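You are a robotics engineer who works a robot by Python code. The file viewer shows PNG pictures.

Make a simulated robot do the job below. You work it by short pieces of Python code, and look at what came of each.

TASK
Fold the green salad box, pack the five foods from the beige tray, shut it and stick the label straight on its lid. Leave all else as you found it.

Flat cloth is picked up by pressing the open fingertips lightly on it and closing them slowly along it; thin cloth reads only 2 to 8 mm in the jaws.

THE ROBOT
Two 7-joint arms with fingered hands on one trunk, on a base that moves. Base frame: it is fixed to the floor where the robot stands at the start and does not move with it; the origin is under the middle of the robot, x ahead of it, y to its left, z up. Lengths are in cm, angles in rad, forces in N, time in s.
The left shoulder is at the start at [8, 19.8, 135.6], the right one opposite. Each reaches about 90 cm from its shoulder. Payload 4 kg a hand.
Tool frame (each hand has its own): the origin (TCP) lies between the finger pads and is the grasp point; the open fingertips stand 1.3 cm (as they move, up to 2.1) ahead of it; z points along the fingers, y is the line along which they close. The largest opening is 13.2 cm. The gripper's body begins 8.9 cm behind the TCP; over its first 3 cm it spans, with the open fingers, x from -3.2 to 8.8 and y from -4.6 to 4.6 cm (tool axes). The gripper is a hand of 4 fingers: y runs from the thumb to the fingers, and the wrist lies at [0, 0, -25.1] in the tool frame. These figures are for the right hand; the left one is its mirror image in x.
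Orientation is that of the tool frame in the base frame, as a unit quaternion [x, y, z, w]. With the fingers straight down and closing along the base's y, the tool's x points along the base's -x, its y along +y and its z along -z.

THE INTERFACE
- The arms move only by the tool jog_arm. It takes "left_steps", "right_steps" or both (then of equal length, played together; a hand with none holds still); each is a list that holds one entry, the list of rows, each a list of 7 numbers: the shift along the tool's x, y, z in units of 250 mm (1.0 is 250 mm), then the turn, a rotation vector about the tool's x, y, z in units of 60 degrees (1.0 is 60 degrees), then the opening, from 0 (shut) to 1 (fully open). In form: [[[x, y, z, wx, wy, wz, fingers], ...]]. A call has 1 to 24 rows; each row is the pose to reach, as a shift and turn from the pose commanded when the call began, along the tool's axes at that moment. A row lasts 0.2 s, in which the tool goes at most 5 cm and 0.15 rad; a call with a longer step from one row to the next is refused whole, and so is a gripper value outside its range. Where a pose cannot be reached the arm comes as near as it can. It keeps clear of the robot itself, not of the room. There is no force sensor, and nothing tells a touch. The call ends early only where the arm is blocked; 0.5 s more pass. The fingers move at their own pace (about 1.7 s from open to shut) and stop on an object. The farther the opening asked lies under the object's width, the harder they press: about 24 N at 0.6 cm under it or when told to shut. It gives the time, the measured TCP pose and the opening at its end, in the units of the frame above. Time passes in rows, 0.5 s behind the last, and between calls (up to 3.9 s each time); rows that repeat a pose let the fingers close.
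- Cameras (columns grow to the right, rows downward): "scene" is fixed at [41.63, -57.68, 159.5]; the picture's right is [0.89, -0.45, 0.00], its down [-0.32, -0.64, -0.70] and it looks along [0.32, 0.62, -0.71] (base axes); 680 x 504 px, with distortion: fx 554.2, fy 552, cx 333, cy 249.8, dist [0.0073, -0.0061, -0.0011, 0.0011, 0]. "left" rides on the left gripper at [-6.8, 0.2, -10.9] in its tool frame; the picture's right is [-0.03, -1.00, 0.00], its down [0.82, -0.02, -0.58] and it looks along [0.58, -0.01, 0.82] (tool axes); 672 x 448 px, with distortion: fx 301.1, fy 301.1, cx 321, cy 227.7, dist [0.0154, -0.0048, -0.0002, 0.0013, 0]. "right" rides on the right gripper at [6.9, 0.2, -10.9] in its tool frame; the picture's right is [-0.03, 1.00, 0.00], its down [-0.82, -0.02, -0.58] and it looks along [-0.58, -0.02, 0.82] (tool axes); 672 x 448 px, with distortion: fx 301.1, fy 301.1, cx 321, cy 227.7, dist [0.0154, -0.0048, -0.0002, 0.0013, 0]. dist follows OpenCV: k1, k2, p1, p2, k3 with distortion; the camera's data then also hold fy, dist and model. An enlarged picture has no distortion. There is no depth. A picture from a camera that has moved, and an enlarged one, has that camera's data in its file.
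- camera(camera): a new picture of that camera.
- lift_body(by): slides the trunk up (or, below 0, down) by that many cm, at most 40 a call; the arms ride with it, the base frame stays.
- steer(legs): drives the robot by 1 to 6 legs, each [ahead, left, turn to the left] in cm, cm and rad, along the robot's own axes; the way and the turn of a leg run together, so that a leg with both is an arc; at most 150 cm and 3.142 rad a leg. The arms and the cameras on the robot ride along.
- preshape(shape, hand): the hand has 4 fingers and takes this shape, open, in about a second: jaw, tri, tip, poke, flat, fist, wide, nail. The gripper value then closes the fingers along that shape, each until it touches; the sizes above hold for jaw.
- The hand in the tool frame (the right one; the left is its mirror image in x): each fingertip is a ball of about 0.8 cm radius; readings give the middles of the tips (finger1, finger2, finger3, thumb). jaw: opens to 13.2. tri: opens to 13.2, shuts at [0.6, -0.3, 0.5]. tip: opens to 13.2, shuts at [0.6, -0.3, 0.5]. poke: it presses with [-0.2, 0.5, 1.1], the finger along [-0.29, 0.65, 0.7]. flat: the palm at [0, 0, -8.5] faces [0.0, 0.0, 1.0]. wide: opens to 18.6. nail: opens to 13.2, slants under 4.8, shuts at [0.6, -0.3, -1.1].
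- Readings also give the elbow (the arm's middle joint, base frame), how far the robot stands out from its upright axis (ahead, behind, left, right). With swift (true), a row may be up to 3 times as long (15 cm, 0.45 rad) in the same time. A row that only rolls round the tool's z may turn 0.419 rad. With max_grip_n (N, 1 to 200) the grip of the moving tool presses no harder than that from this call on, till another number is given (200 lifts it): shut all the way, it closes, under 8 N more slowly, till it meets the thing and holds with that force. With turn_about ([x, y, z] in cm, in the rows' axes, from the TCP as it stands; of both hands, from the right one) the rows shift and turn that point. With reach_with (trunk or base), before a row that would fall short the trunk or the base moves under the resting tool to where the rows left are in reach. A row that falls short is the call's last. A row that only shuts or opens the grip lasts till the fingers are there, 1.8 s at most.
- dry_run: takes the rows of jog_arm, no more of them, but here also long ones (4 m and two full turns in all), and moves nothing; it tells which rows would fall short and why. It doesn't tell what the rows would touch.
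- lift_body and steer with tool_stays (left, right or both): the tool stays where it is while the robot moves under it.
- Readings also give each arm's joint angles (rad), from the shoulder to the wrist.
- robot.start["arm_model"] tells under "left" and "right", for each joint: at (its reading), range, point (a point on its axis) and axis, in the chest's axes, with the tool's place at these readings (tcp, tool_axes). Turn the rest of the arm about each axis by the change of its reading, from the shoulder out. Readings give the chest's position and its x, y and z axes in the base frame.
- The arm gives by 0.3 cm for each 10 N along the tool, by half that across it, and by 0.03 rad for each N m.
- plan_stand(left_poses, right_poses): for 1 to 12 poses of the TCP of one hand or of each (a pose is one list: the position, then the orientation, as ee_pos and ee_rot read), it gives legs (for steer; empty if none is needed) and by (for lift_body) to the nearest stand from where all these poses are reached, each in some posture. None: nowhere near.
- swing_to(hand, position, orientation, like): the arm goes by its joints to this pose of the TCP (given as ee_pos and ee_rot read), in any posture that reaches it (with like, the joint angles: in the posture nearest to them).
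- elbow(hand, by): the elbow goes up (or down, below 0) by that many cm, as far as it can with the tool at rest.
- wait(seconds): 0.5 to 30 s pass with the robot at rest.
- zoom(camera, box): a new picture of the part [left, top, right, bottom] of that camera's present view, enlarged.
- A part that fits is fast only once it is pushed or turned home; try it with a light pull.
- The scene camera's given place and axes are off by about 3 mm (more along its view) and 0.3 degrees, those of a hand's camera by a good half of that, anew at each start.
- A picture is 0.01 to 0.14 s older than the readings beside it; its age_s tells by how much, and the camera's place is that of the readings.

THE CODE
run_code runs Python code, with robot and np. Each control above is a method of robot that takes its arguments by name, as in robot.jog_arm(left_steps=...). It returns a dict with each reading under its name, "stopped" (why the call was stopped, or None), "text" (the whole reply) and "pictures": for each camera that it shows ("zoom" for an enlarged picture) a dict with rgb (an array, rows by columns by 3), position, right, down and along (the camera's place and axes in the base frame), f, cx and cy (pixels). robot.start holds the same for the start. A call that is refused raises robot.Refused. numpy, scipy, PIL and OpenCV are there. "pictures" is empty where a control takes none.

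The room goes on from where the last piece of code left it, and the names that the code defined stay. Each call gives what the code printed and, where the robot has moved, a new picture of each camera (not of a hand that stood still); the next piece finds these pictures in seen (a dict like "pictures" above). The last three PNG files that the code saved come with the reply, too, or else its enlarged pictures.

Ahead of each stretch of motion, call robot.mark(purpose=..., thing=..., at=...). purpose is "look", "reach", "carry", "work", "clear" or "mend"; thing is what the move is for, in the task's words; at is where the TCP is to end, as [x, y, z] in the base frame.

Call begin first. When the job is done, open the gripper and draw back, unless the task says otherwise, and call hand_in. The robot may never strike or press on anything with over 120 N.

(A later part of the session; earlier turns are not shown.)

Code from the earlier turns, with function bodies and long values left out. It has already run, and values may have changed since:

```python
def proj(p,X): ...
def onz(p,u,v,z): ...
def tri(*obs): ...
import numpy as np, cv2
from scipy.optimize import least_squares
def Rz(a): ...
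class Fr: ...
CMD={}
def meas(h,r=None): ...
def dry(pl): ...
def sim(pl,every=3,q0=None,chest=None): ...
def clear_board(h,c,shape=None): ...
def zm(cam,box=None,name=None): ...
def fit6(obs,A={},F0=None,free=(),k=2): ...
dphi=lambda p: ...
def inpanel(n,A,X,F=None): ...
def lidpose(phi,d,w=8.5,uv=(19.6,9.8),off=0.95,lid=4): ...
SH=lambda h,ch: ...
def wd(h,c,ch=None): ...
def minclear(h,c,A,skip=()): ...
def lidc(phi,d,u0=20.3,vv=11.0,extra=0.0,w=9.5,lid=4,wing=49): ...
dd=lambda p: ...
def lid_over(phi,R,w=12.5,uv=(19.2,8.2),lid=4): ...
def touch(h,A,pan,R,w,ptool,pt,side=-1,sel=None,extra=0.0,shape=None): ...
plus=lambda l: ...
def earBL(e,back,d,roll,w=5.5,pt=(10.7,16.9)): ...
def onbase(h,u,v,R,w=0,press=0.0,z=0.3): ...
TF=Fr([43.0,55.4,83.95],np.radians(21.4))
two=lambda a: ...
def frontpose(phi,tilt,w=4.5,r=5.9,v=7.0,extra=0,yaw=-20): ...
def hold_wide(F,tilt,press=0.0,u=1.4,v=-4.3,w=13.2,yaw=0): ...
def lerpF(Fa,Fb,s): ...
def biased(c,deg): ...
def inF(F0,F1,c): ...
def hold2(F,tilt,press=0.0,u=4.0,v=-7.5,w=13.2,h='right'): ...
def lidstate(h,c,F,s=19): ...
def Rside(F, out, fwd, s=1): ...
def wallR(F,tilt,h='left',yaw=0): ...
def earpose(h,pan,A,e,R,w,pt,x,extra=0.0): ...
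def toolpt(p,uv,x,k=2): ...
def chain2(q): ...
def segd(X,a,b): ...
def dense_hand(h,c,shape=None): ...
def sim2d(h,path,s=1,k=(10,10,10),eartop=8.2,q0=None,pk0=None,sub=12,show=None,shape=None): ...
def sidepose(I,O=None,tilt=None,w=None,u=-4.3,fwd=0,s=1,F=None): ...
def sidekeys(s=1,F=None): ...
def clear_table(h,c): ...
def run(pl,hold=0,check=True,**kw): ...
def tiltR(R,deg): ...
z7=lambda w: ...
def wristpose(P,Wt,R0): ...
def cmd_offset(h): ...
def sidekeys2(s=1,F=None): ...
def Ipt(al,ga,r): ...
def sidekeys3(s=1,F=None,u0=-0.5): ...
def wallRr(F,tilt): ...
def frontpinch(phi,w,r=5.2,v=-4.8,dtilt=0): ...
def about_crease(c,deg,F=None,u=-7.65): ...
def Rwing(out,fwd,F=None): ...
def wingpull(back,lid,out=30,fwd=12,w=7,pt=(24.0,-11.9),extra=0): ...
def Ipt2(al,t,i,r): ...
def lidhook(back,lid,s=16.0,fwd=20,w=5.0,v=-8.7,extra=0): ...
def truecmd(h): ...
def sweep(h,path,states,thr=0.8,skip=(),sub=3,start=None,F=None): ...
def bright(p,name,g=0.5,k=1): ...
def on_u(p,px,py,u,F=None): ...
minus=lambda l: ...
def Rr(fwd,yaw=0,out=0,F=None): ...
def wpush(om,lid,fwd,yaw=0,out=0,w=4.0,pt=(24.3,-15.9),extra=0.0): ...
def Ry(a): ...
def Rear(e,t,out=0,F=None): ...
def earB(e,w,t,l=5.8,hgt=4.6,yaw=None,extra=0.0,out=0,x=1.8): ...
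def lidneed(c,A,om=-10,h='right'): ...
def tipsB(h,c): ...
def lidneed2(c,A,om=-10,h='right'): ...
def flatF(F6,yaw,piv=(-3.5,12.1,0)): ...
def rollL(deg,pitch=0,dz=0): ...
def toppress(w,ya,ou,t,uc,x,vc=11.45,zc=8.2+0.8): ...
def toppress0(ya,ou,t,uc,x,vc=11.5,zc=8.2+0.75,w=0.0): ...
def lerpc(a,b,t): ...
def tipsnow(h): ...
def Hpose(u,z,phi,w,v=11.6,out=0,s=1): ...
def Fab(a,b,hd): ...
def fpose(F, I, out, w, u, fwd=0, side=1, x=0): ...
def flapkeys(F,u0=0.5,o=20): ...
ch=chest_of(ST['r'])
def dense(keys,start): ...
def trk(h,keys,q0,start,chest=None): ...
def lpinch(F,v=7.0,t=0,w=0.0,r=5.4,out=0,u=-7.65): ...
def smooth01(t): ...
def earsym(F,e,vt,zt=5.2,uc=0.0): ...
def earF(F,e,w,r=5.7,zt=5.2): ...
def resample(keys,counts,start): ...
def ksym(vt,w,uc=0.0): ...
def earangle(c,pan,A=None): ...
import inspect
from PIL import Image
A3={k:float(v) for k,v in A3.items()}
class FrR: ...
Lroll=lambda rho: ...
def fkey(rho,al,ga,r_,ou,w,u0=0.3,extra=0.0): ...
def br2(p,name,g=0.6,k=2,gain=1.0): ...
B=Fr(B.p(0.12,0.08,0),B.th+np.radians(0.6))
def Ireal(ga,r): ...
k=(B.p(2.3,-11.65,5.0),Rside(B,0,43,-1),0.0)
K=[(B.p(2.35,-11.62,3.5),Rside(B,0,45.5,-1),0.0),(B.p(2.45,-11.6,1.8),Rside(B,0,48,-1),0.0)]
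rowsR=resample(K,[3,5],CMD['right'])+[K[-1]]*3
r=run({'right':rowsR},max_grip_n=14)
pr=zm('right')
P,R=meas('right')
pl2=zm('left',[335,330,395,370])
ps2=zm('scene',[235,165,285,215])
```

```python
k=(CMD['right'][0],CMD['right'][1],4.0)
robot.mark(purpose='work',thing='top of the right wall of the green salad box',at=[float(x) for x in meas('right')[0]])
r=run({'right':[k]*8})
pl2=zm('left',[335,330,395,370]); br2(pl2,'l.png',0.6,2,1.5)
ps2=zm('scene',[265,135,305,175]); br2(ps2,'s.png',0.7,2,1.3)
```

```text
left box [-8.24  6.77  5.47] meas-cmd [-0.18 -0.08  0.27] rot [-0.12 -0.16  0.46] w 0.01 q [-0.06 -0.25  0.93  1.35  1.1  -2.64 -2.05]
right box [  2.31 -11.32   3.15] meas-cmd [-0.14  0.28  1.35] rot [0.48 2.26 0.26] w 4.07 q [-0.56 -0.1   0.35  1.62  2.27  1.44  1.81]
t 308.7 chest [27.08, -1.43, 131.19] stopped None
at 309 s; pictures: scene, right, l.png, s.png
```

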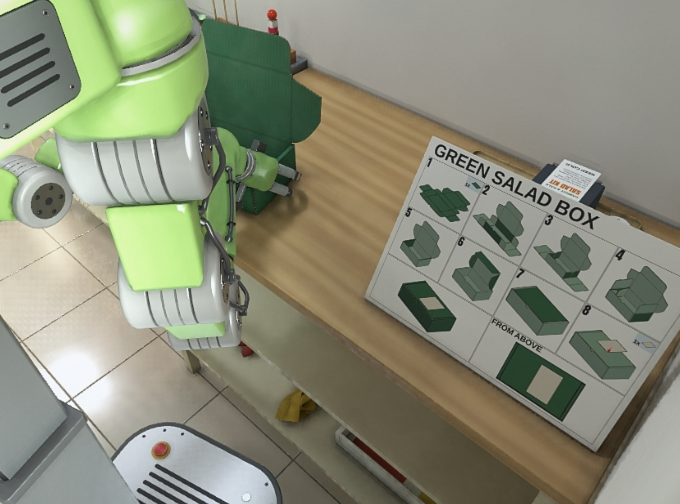

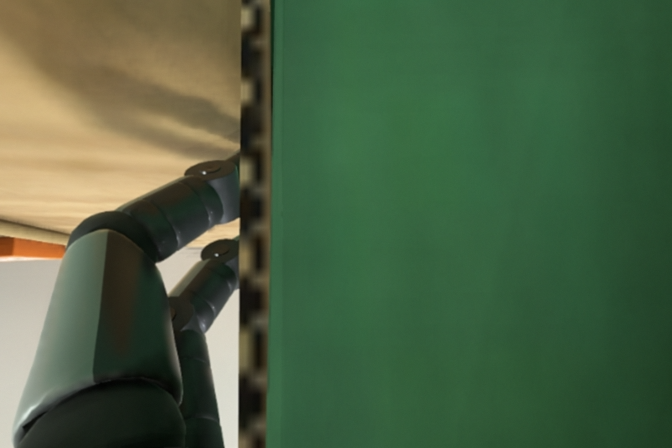

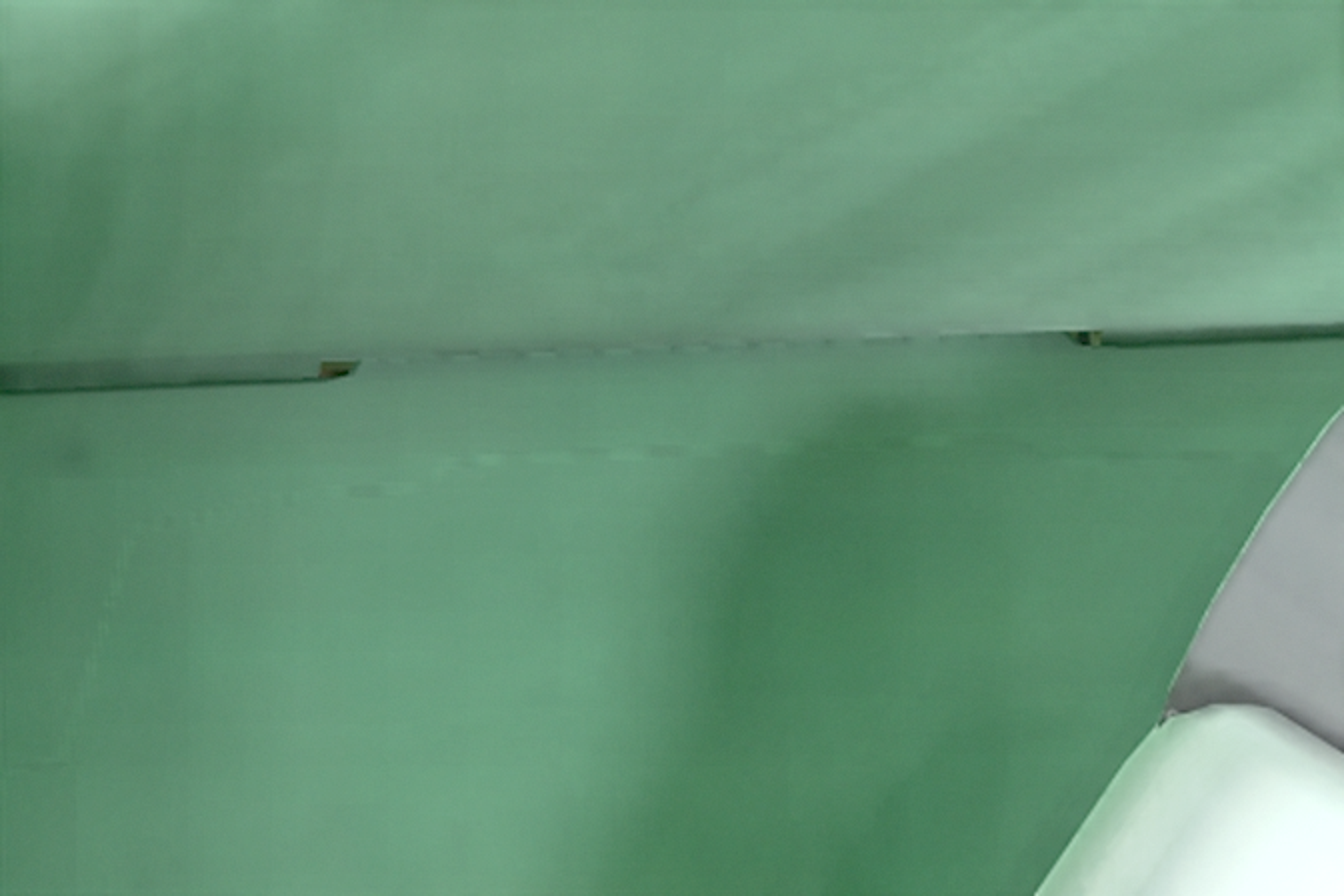

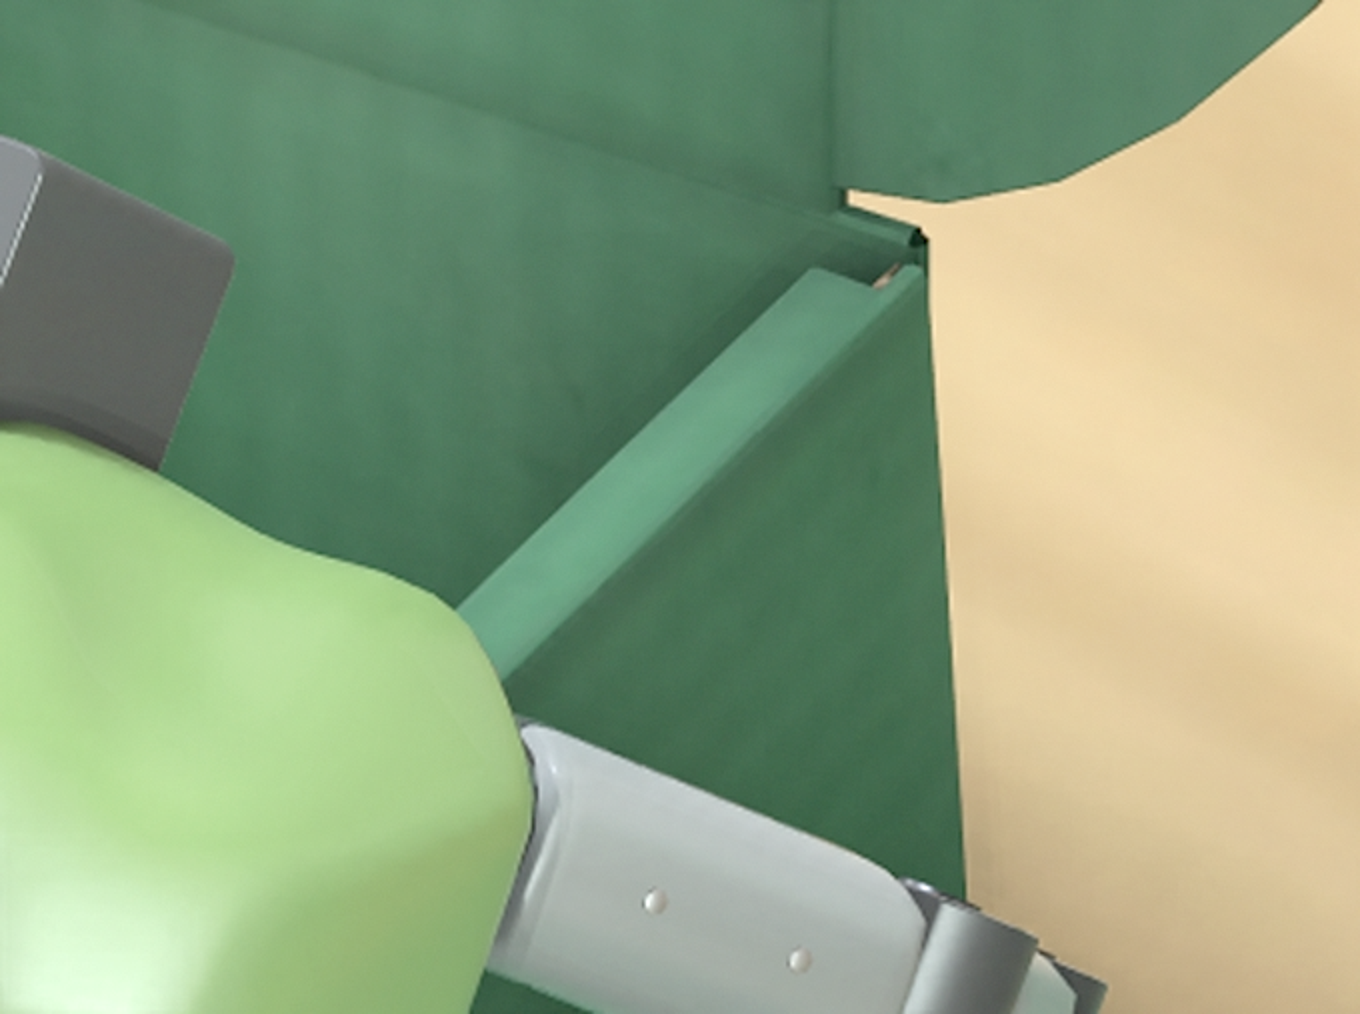

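```python
A3.update(sideR=90,topR=84,inR=96,front=84,back=88,earFR=90,earBR=90)
K=[(B.p(2.2,-11.45,4.6),Rside(B,0,46,-1),4.5),(B.p(1.0,-11.6,13.0),Rside(B,0,42,-1),5.0)]
Rl=Rz(np.radians(-35))@Rside(B,0,30,-1)
K.append((TF.p(17,-44,24),Rl,8.0))
print(TF.inv(K[1][0]),TF.inv(B.o))
rowsR=resample(K,[3,3,5],CMD['right'])
sweep('right',rowsR[2:],[A3],thr=0.6,start=rowsR[2])
print([clear_board('right',c) for c in rowsR[5:]])
sim({'right':rowsR}); print(dry({'right':rowsR}))
print(json.dumps([(j['range']) for j in robot.start['arm_model']['right']['joints']]) if 'joints' in robot.start['arm_model']['right'] else robot.start['arm_model']['right'])
```

```text
[ 18.   -34.48  13.  ] [ 14.87 -23.27   0.  ]
  row 0 {'front': (-1.15, 'cam'), 'earFR': (-0.86, 'cam'), 'sideR': (-0.66, 'cam'), 'topR': (-0.28, 'cam'), 'inR': (-0.1, 'cam')}
  row 1 {'front': (-0.22, 'cam'), 'earFR': (0.04, 'cam'), 'sideR': (-0.01, 'cam'), 'topR': (0.28, 'cam'), 'inR': (0.4, 'cam')}
[(25.0, 'prox-'), (23.6, 'prox-'), (22.1, 'prox-'), (20.9, 'prox-'), (19.3, 'dist-'), (17.6, 'tip-')]
right 11 rows; max err 0.00 cm 0.000 rad
   0 [-0.58 -0.11  0.33  1.62  2.24  1.4   1.86] 0.00 elbow [-40. -30.  15.]
   3 [-0.57 -0.11  0.43  1.69  2.21  1.62  1.68] 0.00 elbow [-39. -29.  16.]
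   6 [-0.56 -0.09  0.64  1.71  1.98  2.09  1.43] 0.00 elbow [-36. -27.  18.]
   9 [-0.5  -0.12  1.06  1.43  1.48  2.68  1.19] 0.00 elbow [-33. -26.  24.]
   10 [-0.47 -0.17  1.31  1.22  1.33  2.84  1.12] 0.00 elbow [-33. -26.  27.]
every row is in reach
right fingertips at the last pose, as now bent (base frame): [[73.7, 23.5, 106.6], [76.8, 23.4, 108.4], [76.6, 17.9, 108.4], [73.4, 18.0, 106.6]]
{'at': [-0.77475, -0.70546, 1.58249, 1.18351, 1.84708, 2.86007, 1.05104], 'range': [[-1.8675, 1.8675], [-1.15192, 2.16421], [-0.45379, 1.65806], [0.03491, 2.56563], [-2.86234, 2.86234], [-2.86234, 2.86234], [-3.00197, 3.00197]], 'point': [[7.83, -19.85, 10.01], [7.84, -19.85, 0.01], [0.08, -27.46, -12.79], [10.96, -16.81, -20.74], [18.33, -9.59, -19.31], [31.4, 3.21, -9.53], [31.41, 3.22, -16.53]], 'axis': [[0.0011, 0.0007, -1.0], [0.6996, -0.7146, 0.0003], [0.6996, -0.7146, 0.0003], [0.6996, -0.7146, 0.0003], [0.6301, 0.617, 0.4715], [0.4308, 0.752, -0.499], [0.0013, 0.0009, -1.0]], 'slides': [False, False, False, False, False, False, False], 'tcp': [31.43, 3.23, -34.67], 'tool_axes': [[-1.0, 0.0001, -0.0012], [0.0001, 1.0, 0.0009], [0.0013, 0.0009, -1.0]]}
at 309 s; pictures: scene
```

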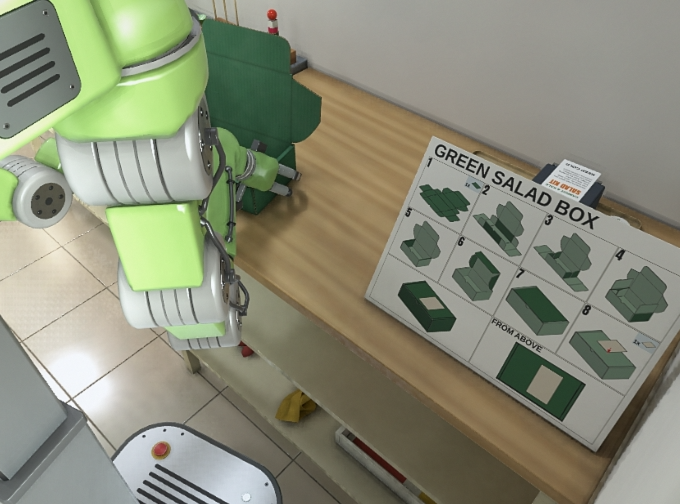

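```python
Rl=Rz(np.radians(-45))@Rside(B,0,45,-1)
K=[(B.p(2.2,-11.45,4.6),Rside(B,0,46.5,-1),4.5),(B.p(1.0,-11.6,13.0),Rside(B,0,45,-1),5.0),(TF.p(21,-47,25),Rl,9.0)]
rowsR=resample(K,[3,3,7],CMD['right'])
print([clear_board('right',c) for c in rowsR[5:]])
sim({'right':rowsR})
robot.mark(purpose='clear',thing='right wall of the green salad box',at=[float(x) for x in K[1][0]])
r=run({'right':rowsR[:6]})
pl2=zm('left',[335,330,395,370]); br2(pl2,'l.png',0.6,2,1.5)
pr=zm('right'); br2(pr,'r.png',0.7,2,1.3)
```

```text
[(24.9, 'prox-'), (23.6, 'prox-'), (22.2, 'prox-'), (20.9, 'prox-'), (19.5, 'mid-'), (17.7, 'tip-'), (15.8, 'tip-'), (14.1, 'tip-')]
right 13 rows; max err 0.00 cm 0.000 rad
   0 [-0.58 -0.11  0.33  1.62  2.24  1.39  1.86] 0.00 elbow [-40. -30.  15.]
   3 [-0.58 -0.12  0.42  1.69  2.2   1.59  1.71] 0.00 elbow [-40. -29.  16.]
   6 [-0.59 -0.11  0.58  1.74  2.    1.93  1.54] 0.00 elbow [-38. -28.  17.]
   9 [-0.56 -0.06  0.74  1.64  1.62  2.27  1.48] 0.00 elbow [-35. -26.  20.]
   12 [-0.49 -0.01  0.97  1.39  1.24  2.59  1.37] 0.00 elbow [-31. -25.  24.]
left box [-7.97  6.78  5.49] meas-cmd [ 0.09 -0.07  0.29] rot [-0.12 -0.16  0.2 ] w 0.01 q [-0.06 -0.25  0.93  1.35  1.1  -2.64 -2.05]
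right box [  1.18 -11.41  13.  ] meas-cmd [0.18 0.19 0.  ] rot [-0.13  0.02 -0.23] w 5.05 q [-0.59 -0.13  0.55  1.75  2.12  1.82  1.54]
t 311.1 chest [27.18, -1.18, 131.29] stopped None
at 311 s; pictures: scene, right, l.png, r.png
```

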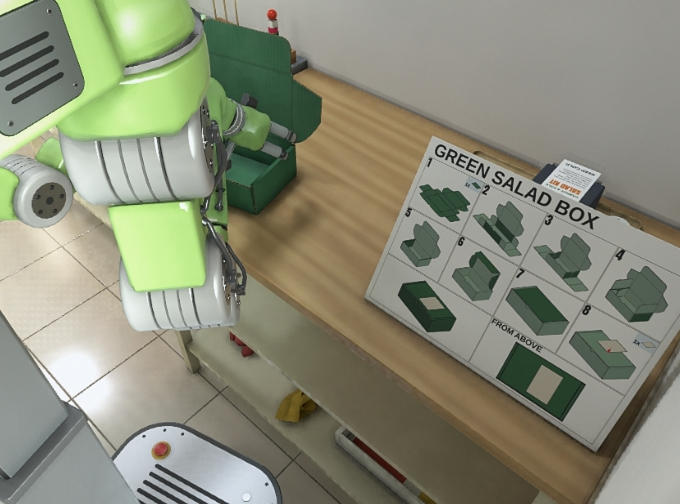

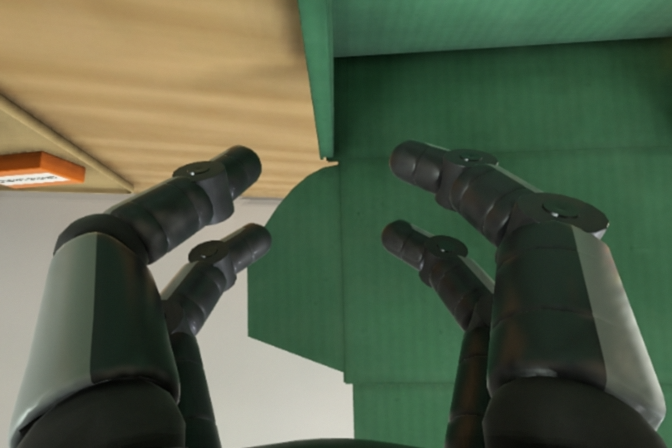

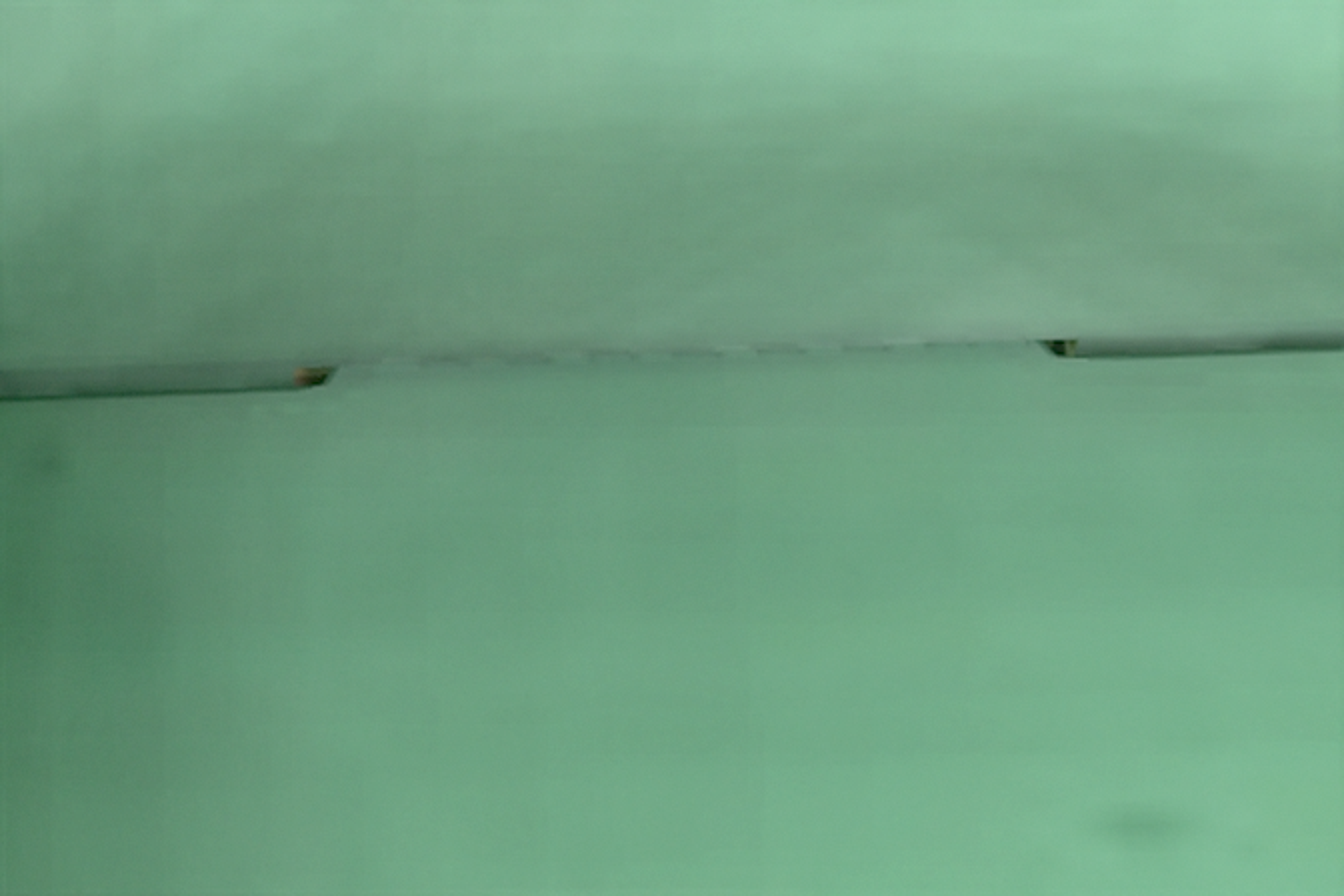

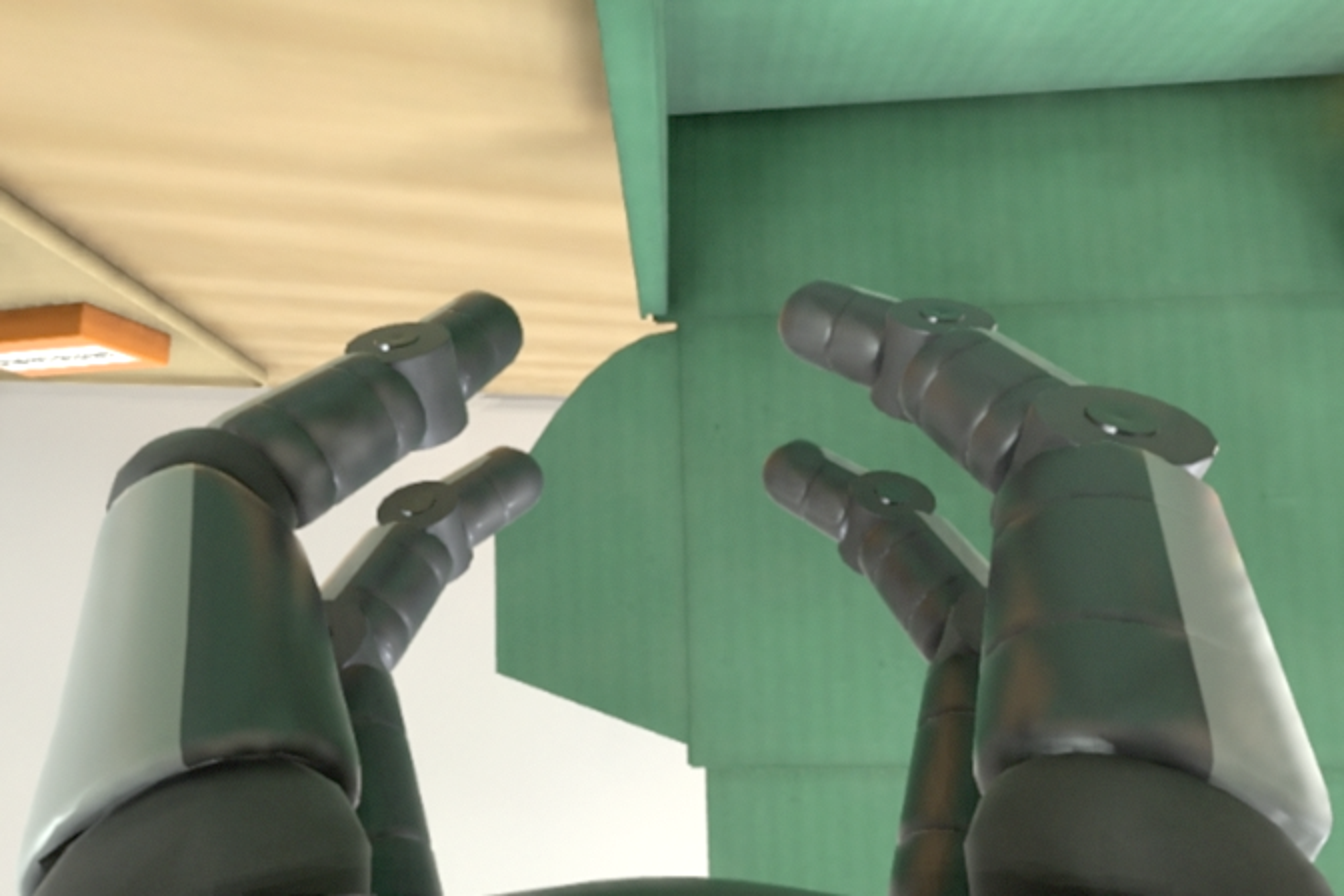

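```python
robot.mark(purpose='reach',thing='foods on the beige tray',at=[float(x) for x in K[2][0]])
r=run({'right':rowsR[6:]})
pr=zm('right'); pT1=pr
Image.fromarray(pr['rgb'][::-1,::-1]).resize((1344,896),Image.BICUBIC).save('r.png')
```

```text
left box [-7.97  6.78  5.49] meas-cmd [ 0.09 -0.07  0.29] rot [-0.12 -0.16  0.2 ] w 0.01 q [-0.06 -0.25  0.93  1.35  1.1  -2.64 -2.05]
right box [  1.81 -24.45  24.87] meas-cmd [ 0.19  0.01 -0.13] rot [ 0.3  -0.01  0.32] w 8.48 q [-0.49 -0.01  0.94  1.43  1.23  2.6   1.34]
t 313.0 chest [27.21, -1.17, 131.29] stopped None
at 313 s; pictures: scene, right, r.png
```

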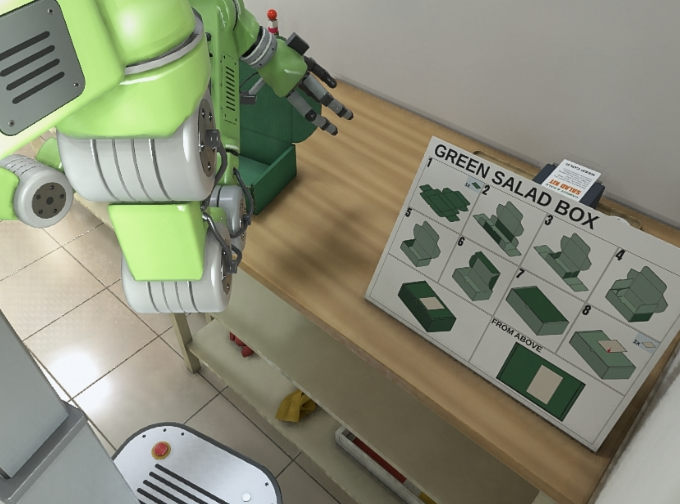

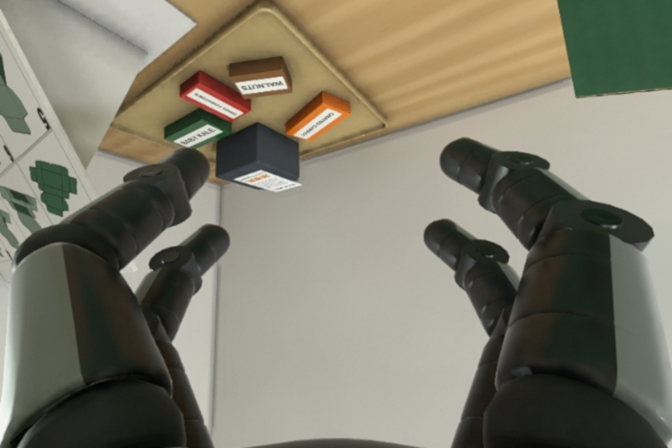

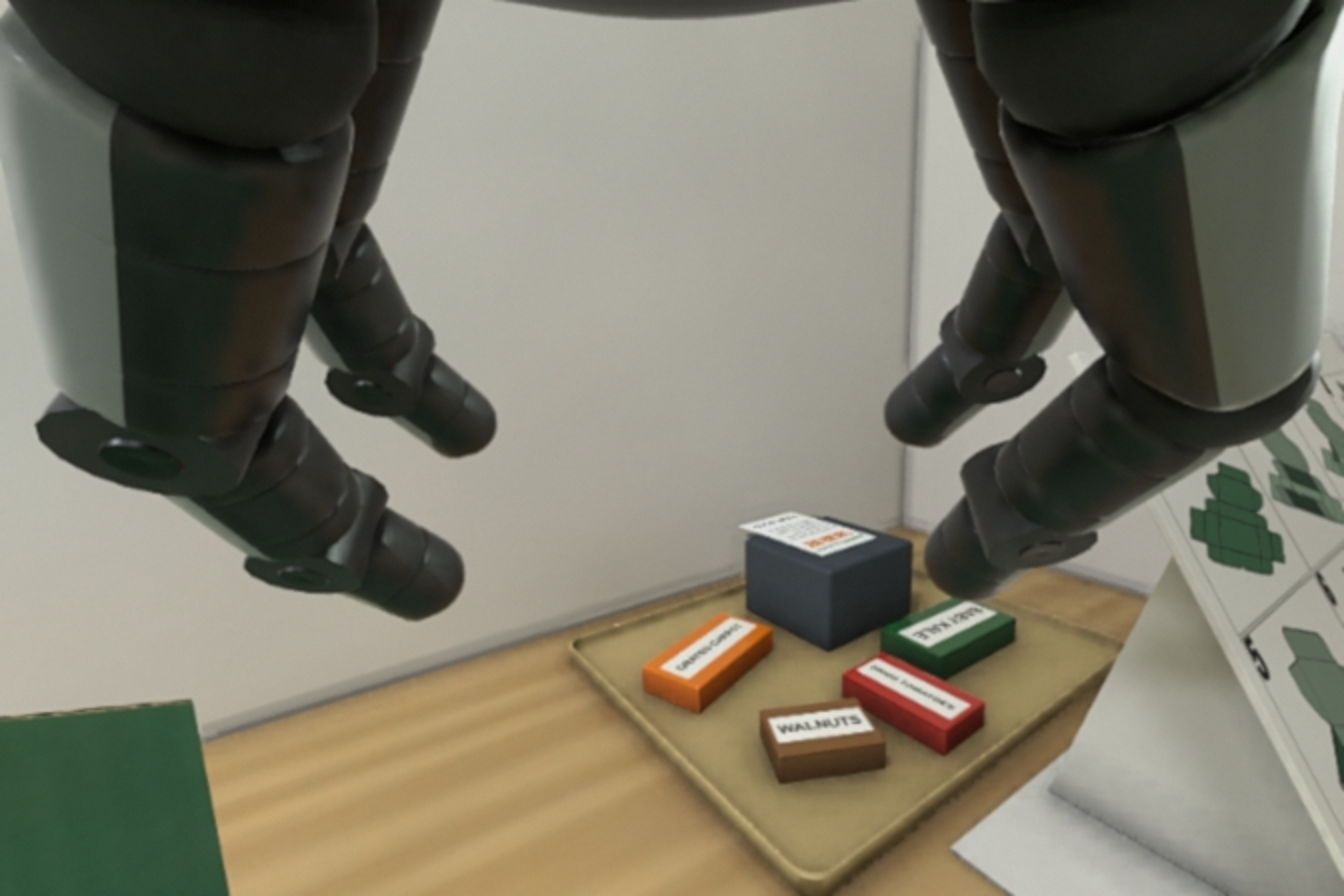

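```python
pT1z=zm('right',[80,-0,400,213])
Image.fromarray(pT1z['rgb']).resize((1344,896),Image.BICUBIC).save('r.png')
pT1y=zm('right',[150,50,360,190])
Image.fromarray(pT1y['rgb']).resize((1344,896),Image.BICUBIC).save('r2.png')
pS=zm('scene',[460,130,660,280]); br2(pS,'s.png',0.9,2,1.0)
```

```text
at 313 s; pictures: r.png, r2.png, s.png
```

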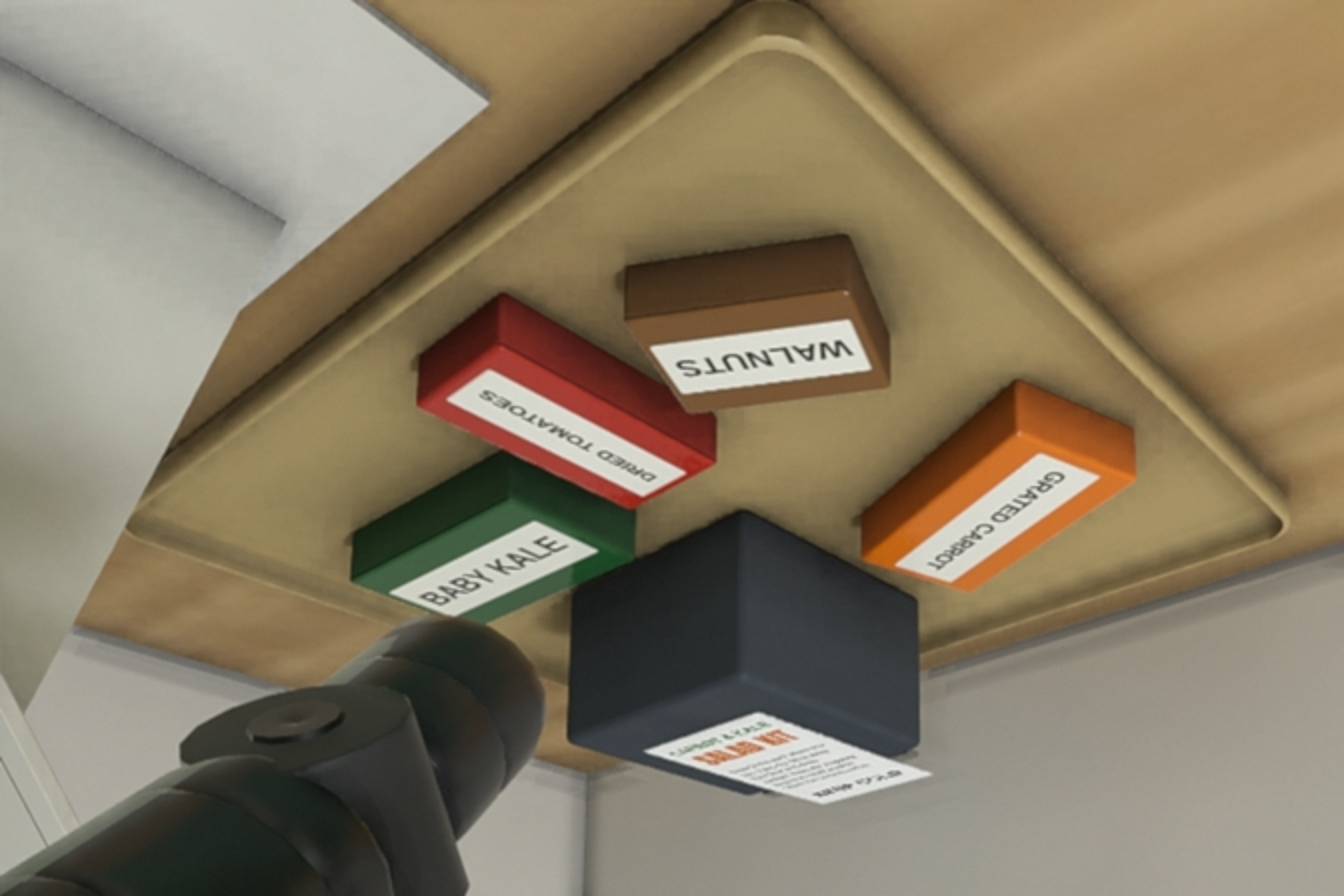

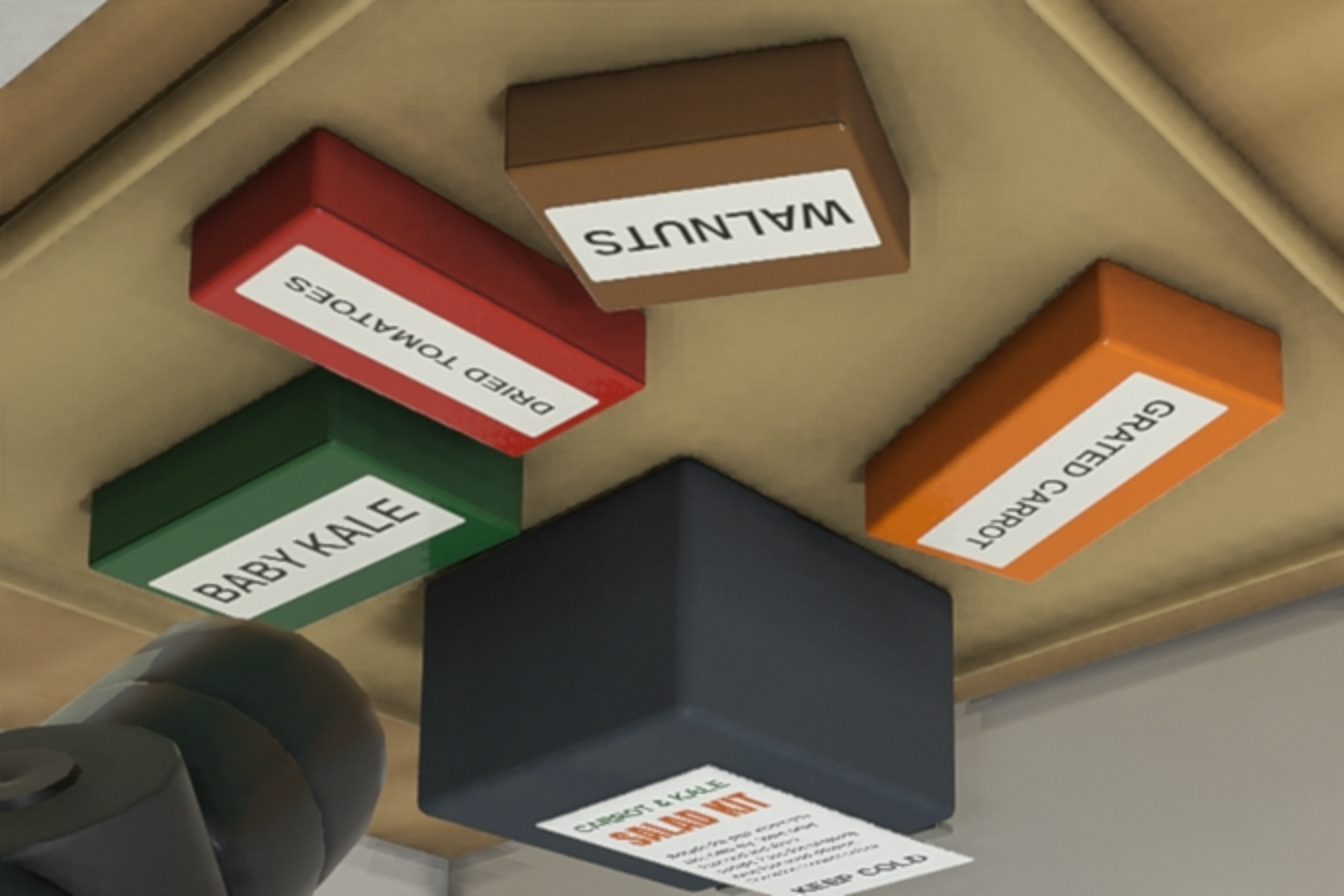

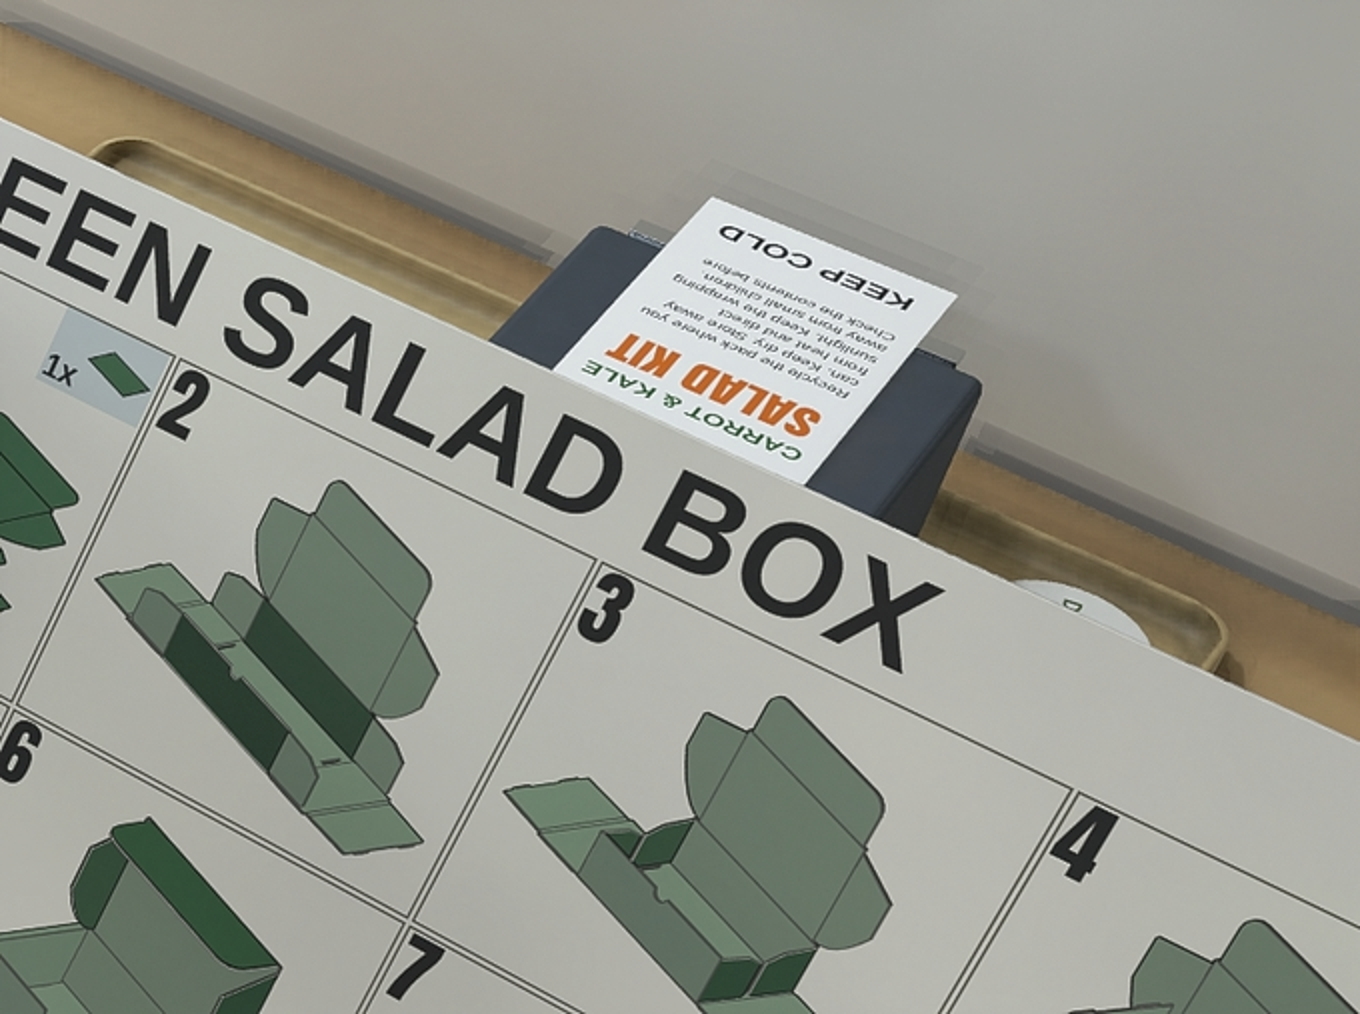

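```python
def cub_pts(x,z0):
    a,b,th,L,W,H=x; Fq=Fr(TF.p(a,b,z0),TF.th+th)
    return {(i,j,k):Fq.p(i*L/2,j*W/2,k*H) for i in(-1,1) for j in(-1,1) for k in(0,1)}
def fitcub(obs,x0,z0=0.5,k=2,fix={}):
    def full(x):
        x=x.copy()
        for i,v in fix.items(): x[i]=v
        return x
    def res(x):
        C=cub_pts(full(x),z0); o=[]
        for p,key,uv in obs:
            P=C[key]; d=np.linalg.norm(P-p['position']); o+=list((proj(p,P)[0]-(np.array(uv)+.5)/k+.5)*d/p['f'])
        return np.r_[o,1e-4*(x-x0)]
    s=least_squares(res,np.array(x0,float)); x=full(s.x)
    print('a,b %.2f %.2f yaw %.1f  L,W,H %.2f %.2f %.2f'%(x[0],x[1],np.degrees(x[2]),*x[3:]),'res',np.round(np.linalg.norm(s.fun[:2*len(obs)].reshape(-1,2),axis=1),2))
    return x
def tz(p,uv,z,k=2): return TF.inv(onz(p,(uv[0]+.5)/k-.5,(uv[1]+.5)/k-.5,83.95+z))
p=pT1y
print('cam',TF.inv(p['position']))
def auto(p,bot,top,H=2.5):
    T=np.array([tz(p,t,0.5+H) for t in top]); c=T.mean(0); e1=T[1]-T[0]; e2=T[2]-T[1]
    if np.linalg.norm(e2)>np.linalg.norm(e1): e1,e2=e2,e1
    th=np.arctan2(e1[1],e1[0]); d1=np.array([np.cos(th),np.sin(th)]); d2=np.array([-d1[1],d1[0]])
    key=lambda X,k:(int(np.sign((X-c)[:2]@d1)),int(np.sign((X-c)[:2]@d2)),k)
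    obs=[(p,key(X,1),t) for X,t in zip(T,top)]+[(p,key(tz(p,t,0.5),0),t) for t in bot]
    return obs,[c[0],c[1],th,np.linalg.norm(e1),np.linalg.norm(e2),H]
OB={};FO={}
for n,bot,top,H in [('walnuts',[(507,88),(848,38)],[(505,168),(843,124),(910,272),(607,311)],2.3),
 ('tomatoes',[(320,126),(191,220),(646,313)],[(318,207),(189,300),(520,457),(645,386)],2.3),
 ('kale',[(91,492)],[(89,566),(331,441),(523,527),(285,634)],2.3),
 ('carrot',[(1103,258),(1281,335),(866,463)],[(1106,343),(1283,412),(1030,584),(866,535)],2.3),
 ('disp',[(686,455),(425,580),(952,592)],[(686,712),(419,806),(695,892),(955,818)],8)]:
    OB[n],x0=auto(p,bot,top,H); print(n,end=' '); FO[n]=fitcub(OB[n],x0)
for n,uv,z in [('tray near',(775,15),1.6),('tray left far',(1290,525),1.6),('tray right near',(128,525),1.6),('board foot',(490,102),0.3),('board strut foot',(287,223),0.3),('wall corner',(587,775),0)]:
    print(n,np.round(tz(pT1z,uv,z),1))
for n,uv in [('tray rl',(115,140)),('tray rr',(1228,620))]: print(n,np.round(tz(pS,uv,1.6),1))
H=FO['disp'][5]+0.5
for n,uv in [('disp rl',(597,225)),('disp rr',(983,380)),('lab rl',(712,197)),('lab rr',(958,292)),('lab l',(555,368)),('lab r',(805,483))]: print(n,np.round(tz(pS,uv,H),1))
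for uv in [(1010,580),(1080,588),(1150,643)]: print('tub',[np.round(tz(pS,uv,z),1) for z in (2.5,4)])
for uv in [(645,750),(760,712),(932,773),(823,805)]: print('lab',np.round(tz(pT1z,uv,H),1))
print(tri((pS,*((np.array((712,197))+.5)/2-.5)),(pT1z,*((np.array((932,773))+.5)/2-.5))))
```

```text
cam [ 10.82 -39.97  27.75]
walnuts a,b 36.00 -66.40 yaw 64.6  L,W,H 6.91 4.78 1.79 res [0.03 0.07 0.02 0.03 0.03 0.06]
tomatoes a,b 35.07 -74.64 yaw 2.3  L,W,H 8.41 4.90 1.87 res [0.07 0.01 0.08 0.04 0.06 0.09 0.05]
kale a,b 38.67 -84.89 yaw 89.7  L,W,H 10.94 5.81 2.13 res [0.05 0.12 0.08 0.12 0.1 ]
carrot a,b 48.17 -66.45 yaw -71.1  L,W,H 10.90 5.35 2.08 res [0.04 0.04 0.01 0.01 0.01 0.02 0.01]
disp a,b 49.72 -81.61 yaw -88.4  L,W,H 11.68 10.84 7.30 res [0.07 0.1  0.03 0.03 0.07 0.07 0.07]
tray near [ 28.3 -58.1   1.6]
tray left far [ 57.2 -57.8   1.6]
tray right near [ 29.1 -94.7   1.6]
board foot [ 26.6 -66.6   0.3]
board strut foot [ 25.6 -75.    0.3]
wall corner [  62.7 -111.     0. ]
tray rl [ 57.4 -58.8   1.6]
tray rr [ 58.3 -95.9   1.6]
disp rl [ 55.  -75.8   7.8]
disp rr [ 55.5 -87.5   7.8]
lab rl [ 58.6 -77.7   7.8]
lab rr [ 59.  -85.3   7.8]
lab l [ 47.8 -78.    7.8]
lab r [ 47.7 -85.7   7.8]
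tub [array([ 54.6, -90.6,   2.5]), array([ 52.6, -90.9,   4. ])]
tub [array([ 55.6, -92.3,   2.5]), array([ 53.6, -92.5,   4. ])]
tub [array([ 54.6, -94.7,   2.5]), array([ 52.6, -94.9,   4. ])]
lab [ 47.5 -85.9   7.8]
lab [ 47.3 -78.2   7.8]
lab [ 58.4 -77.7   7.8]
lab [ 59.  -85.6   7.8]
(array([125.91,   4.39,  91.73]), [0.03828042101522751, 0.03828042101524236])
at 313 s; pictures: none, as the robot has not moved
```

```python
import types
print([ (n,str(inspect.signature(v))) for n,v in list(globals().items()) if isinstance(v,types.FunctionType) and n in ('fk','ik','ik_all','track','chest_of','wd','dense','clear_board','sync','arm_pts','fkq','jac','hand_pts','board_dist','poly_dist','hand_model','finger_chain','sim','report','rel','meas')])
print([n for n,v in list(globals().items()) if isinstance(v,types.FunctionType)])
print(ch)
pb=zm('scene',[80,370,320,504]); br2(pb,'s.png',0.8,2,1.2)
pl=zm('left',[0,0,230,240]); br2(pl,'l.png',0.8,2,1.2)
```

```text
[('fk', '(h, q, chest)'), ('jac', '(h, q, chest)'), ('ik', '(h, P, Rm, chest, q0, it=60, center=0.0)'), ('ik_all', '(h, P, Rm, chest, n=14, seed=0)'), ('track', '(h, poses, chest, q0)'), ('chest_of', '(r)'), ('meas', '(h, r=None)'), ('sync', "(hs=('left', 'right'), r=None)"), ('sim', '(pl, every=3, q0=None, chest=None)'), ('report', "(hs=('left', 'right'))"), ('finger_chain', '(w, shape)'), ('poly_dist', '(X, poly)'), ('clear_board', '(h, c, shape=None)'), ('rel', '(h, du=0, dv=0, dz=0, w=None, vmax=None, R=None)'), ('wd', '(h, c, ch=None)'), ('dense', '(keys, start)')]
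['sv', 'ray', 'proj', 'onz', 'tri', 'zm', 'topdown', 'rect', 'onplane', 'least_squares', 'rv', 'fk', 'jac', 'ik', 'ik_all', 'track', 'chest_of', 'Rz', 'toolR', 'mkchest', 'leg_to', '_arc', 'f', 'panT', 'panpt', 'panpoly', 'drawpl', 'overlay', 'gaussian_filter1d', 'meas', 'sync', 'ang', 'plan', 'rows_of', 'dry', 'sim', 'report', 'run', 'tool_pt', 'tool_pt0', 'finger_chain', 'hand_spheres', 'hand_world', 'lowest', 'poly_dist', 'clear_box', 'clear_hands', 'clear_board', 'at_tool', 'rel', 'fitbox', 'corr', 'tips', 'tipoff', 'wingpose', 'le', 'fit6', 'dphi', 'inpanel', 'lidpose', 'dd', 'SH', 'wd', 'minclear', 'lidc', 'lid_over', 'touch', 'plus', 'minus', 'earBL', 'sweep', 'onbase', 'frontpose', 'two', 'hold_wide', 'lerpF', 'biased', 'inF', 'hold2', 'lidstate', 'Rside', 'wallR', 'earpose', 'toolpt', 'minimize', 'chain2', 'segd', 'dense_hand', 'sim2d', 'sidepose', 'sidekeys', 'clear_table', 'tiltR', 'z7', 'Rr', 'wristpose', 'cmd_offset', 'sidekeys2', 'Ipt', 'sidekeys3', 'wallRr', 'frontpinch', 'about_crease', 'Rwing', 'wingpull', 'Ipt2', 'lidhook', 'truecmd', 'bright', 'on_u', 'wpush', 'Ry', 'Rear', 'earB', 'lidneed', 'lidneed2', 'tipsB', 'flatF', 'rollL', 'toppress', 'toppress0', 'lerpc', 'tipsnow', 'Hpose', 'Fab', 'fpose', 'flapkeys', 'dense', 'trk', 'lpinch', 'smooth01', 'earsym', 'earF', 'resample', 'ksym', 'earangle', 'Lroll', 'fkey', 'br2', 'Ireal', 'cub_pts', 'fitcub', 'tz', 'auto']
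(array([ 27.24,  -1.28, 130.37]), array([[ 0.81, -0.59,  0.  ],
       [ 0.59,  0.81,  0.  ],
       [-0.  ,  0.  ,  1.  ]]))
at 313 s; pictures: s.png, l.png
```

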